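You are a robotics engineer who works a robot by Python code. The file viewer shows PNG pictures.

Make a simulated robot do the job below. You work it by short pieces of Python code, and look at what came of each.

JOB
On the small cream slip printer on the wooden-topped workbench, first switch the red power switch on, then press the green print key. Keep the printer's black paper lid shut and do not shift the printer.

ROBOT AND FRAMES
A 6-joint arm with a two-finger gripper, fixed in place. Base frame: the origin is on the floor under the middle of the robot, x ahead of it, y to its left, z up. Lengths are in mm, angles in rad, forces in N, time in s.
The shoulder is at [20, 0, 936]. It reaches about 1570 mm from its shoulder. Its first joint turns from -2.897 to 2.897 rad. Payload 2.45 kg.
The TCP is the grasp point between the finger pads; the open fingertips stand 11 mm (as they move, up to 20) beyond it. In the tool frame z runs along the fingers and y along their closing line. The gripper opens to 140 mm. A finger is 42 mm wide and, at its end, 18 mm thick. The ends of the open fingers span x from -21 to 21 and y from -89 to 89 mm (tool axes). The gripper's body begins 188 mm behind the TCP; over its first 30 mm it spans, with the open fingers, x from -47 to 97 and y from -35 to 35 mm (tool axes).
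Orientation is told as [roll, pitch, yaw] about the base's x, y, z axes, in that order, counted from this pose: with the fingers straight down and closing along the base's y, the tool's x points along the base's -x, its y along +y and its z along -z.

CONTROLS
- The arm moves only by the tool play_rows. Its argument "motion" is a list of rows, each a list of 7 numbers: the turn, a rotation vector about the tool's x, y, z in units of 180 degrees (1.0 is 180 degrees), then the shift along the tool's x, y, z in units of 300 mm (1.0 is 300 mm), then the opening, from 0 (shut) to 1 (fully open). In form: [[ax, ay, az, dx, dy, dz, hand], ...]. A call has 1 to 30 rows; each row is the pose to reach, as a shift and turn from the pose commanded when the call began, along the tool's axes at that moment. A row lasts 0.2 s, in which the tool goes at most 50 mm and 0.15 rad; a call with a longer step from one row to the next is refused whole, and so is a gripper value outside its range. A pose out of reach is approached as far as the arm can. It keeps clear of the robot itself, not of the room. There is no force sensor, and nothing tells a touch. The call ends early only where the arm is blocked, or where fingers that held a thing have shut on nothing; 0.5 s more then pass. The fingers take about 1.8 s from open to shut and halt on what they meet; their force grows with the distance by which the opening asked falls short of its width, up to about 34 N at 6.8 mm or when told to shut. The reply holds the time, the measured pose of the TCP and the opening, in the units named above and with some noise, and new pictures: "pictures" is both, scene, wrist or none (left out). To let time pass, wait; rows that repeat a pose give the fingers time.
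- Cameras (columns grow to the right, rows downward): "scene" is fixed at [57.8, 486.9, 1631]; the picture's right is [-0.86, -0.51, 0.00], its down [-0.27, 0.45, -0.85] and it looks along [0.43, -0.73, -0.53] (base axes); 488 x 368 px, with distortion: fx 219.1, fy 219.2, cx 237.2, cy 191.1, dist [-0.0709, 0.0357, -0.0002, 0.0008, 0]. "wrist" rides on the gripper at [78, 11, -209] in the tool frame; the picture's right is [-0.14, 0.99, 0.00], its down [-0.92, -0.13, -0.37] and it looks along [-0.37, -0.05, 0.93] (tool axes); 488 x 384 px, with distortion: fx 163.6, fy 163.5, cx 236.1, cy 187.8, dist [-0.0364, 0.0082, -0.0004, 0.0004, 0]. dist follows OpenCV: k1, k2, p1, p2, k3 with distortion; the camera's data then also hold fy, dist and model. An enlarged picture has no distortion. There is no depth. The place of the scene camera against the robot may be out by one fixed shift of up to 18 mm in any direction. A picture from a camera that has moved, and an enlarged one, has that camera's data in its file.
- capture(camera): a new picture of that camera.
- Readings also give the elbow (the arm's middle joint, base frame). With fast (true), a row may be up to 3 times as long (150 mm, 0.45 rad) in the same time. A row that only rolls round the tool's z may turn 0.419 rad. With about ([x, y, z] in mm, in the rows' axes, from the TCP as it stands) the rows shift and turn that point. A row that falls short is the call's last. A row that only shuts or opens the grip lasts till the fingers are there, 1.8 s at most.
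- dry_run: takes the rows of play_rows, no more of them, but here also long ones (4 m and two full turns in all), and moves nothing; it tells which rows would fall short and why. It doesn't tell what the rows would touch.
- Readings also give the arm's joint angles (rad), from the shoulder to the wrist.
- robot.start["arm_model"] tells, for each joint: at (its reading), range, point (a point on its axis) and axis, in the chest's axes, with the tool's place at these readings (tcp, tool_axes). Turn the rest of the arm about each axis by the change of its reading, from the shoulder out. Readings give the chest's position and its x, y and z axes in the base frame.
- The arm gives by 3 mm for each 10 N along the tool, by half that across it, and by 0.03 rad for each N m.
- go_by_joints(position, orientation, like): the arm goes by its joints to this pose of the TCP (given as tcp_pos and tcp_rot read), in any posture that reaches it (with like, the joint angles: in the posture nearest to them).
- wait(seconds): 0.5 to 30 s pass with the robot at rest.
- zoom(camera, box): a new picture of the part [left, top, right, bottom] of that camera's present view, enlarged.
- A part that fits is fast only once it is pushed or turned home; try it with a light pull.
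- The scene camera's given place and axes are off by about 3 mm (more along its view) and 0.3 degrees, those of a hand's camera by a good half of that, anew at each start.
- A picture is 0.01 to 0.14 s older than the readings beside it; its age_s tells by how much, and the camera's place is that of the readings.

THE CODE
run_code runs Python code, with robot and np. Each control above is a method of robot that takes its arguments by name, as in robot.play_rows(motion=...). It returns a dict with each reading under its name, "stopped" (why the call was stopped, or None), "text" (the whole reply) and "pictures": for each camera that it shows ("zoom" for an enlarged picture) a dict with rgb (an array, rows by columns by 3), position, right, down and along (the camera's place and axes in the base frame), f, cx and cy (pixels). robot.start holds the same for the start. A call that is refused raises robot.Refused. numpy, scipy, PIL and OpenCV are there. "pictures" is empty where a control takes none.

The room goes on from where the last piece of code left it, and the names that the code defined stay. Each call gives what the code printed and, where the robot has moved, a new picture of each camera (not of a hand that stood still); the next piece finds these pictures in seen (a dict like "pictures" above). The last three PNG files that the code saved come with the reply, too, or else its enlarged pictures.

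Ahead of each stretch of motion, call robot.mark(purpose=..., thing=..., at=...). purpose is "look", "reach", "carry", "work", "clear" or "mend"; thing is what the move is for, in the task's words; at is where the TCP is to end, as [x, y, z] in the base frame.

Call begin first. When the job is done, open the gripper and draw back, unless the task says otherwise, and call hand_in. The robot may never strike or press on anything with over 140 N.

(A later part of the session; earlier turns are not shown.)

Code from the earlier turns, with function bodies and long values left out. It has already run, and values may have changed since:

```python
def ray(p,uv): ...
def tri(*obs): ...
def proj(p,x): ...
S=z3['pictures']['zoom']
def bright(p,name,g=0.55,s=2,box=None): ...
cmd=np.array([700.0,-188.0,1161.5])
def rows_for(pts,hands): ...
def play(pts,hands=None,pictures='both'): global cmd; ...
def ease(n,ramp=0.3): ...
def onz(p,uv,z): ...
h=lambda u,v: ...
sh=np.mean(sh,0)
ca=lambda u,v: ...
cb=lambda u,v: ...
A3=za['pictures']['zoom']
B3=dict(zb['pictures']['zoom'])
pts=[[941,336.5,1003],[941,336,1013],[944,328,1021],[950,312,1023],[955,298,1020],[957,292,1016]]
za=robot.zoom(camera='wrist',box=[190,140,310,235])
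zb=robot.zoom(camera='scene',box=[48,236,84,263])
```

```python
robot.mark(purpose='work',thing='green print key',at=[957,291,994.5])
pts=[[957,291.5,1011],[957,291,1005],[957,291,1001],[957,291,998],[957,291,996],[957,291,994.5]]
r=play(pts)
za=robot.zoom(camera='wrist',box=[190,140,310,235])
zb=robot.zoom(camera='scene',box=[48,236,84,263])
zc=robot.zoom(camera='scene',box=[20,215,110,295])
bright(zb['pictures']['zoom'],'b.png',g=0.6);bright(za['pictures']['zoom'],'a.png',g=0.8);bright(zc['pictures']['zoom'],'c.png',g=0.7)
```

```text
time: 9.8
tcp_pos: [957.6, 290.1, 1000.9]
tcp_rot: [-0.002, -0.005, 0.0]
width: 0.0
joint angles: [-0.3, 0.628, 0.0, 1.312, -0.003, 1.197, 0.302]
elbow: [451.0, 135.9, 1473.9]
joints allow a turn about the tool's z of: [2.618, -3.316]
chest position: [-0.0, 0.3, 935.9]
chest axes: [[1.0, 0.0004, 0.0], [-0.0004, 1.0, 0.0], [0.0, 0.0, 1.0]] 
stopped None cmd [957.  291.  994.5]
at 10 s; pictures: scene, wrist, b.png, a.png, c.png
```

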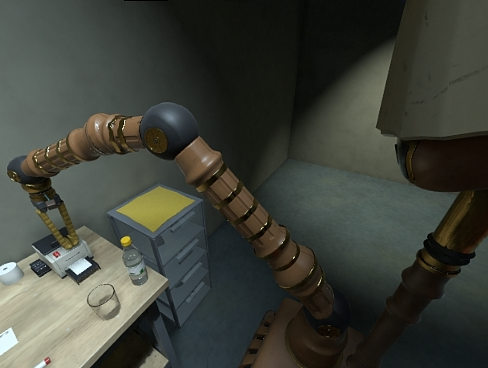

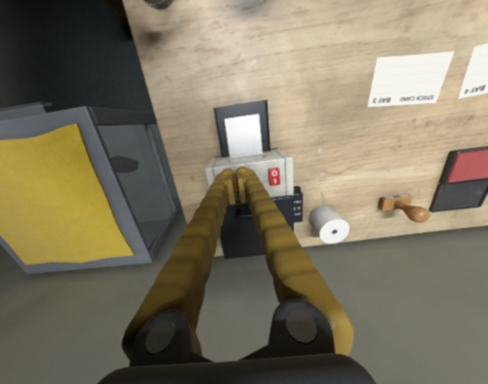

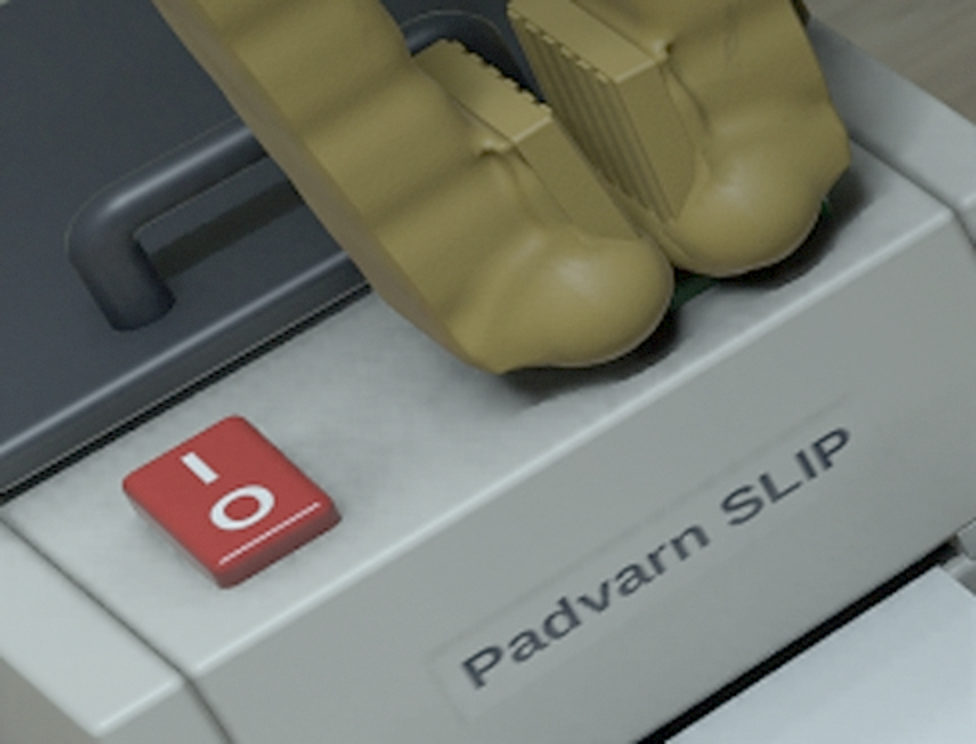

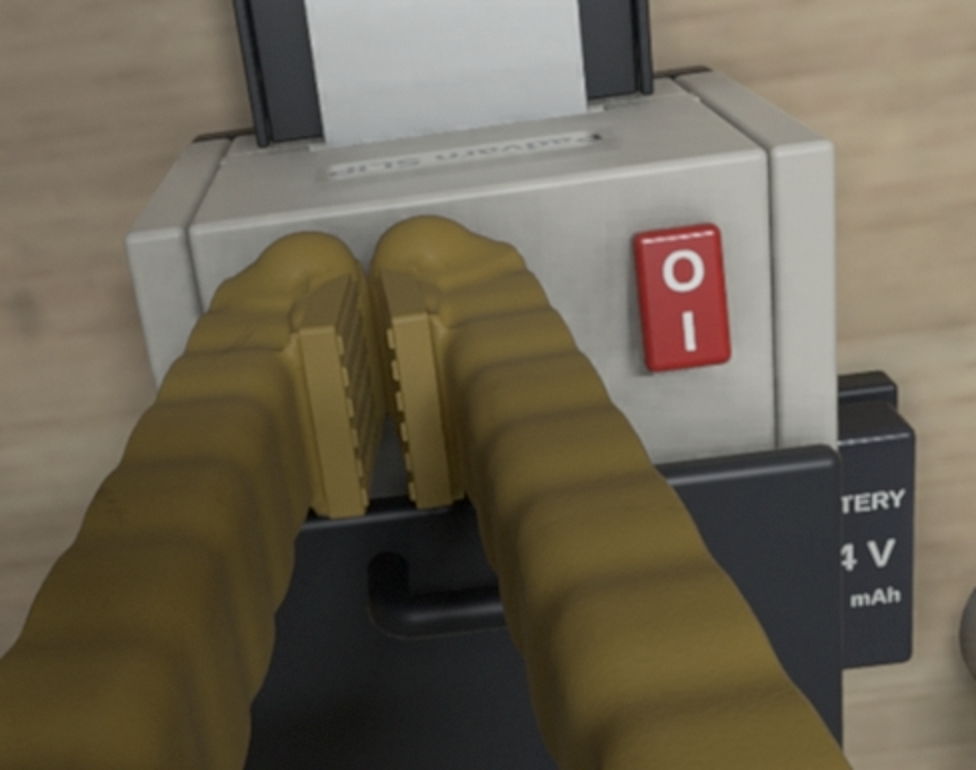

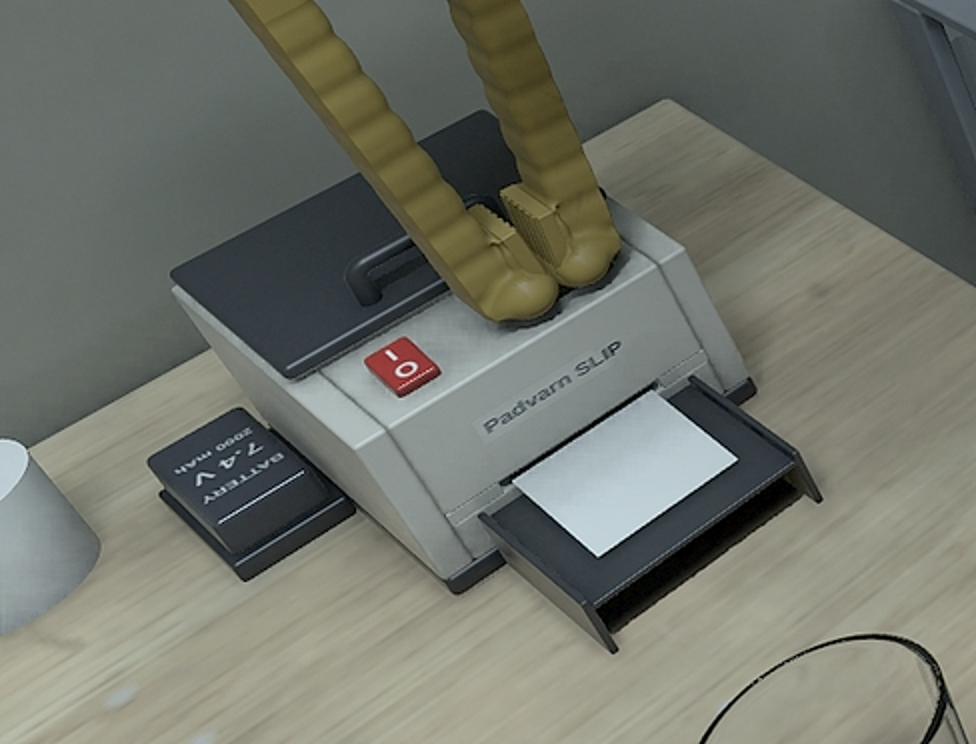

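```python
goal=np.array([915.,291.,1150.])
robot.mark(purpose='clear',thing='green print key',at=goal.tolist())
n=11;s=ease(n,0.2)
pts=[cmd+(goal-cmd)*np.array([u**2,u,u]) for u in s]
hands=np.clip((np.arange(n)-2)/8,0,1)
r=play(pts,hands)
zb=robot.zoom(camera='scene',box=[48,236,84,263])
zc=robot.zoom(camera='scene',box=[20,215,110,295])
zd=robot.zoom(camera='scene',box=[0,200,200,368])
```

```text
time: 12.4
tcp_pos: [913.8, 290.6, 1151.4]
tcp_rot: [0.0, -0.002, -0.001]
width: 139.8
joint angles: [-0.314, 0.52, 0.0, 1.225, -0.002, 1.395, 0.316]
elbow: [393.5, 120.4, 1517.8]
joints allow a turn about the tool's z of: [2.618, -3.316]
chest position: [0.1, 0.4, 935.9]
chest axes: [[1.0, 0.0004, -0.0001], [-0.0004, 1.0, -0.0001], [0.0001, 0.0001, 1.0]] 
stopped None cmd [ 915.  291. 1150.]
at 12 s; pictures: scene, wrist, 038_zoom.png, 039_zoom.png, 040_zoom.png
```

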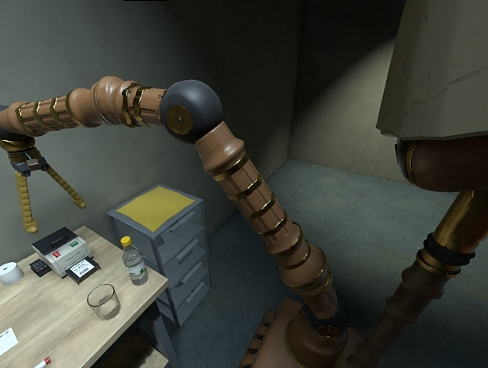

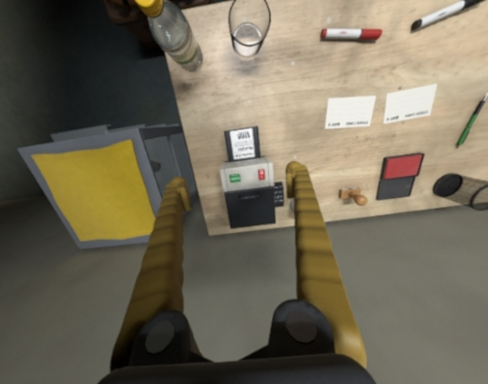

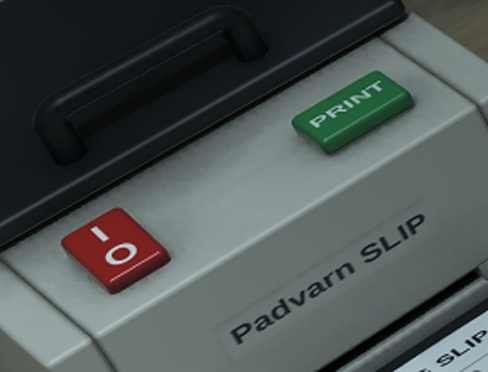

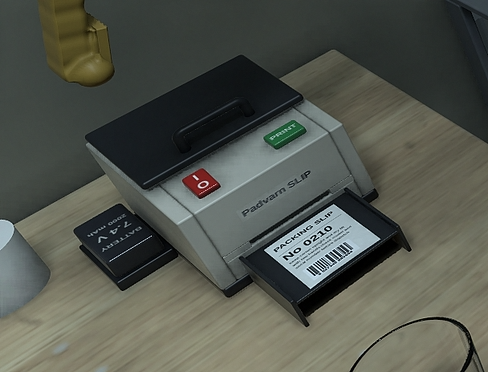

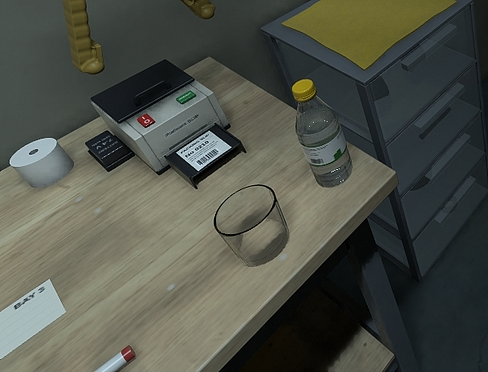

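Request:
hand_in()

```text
Handed in.
```

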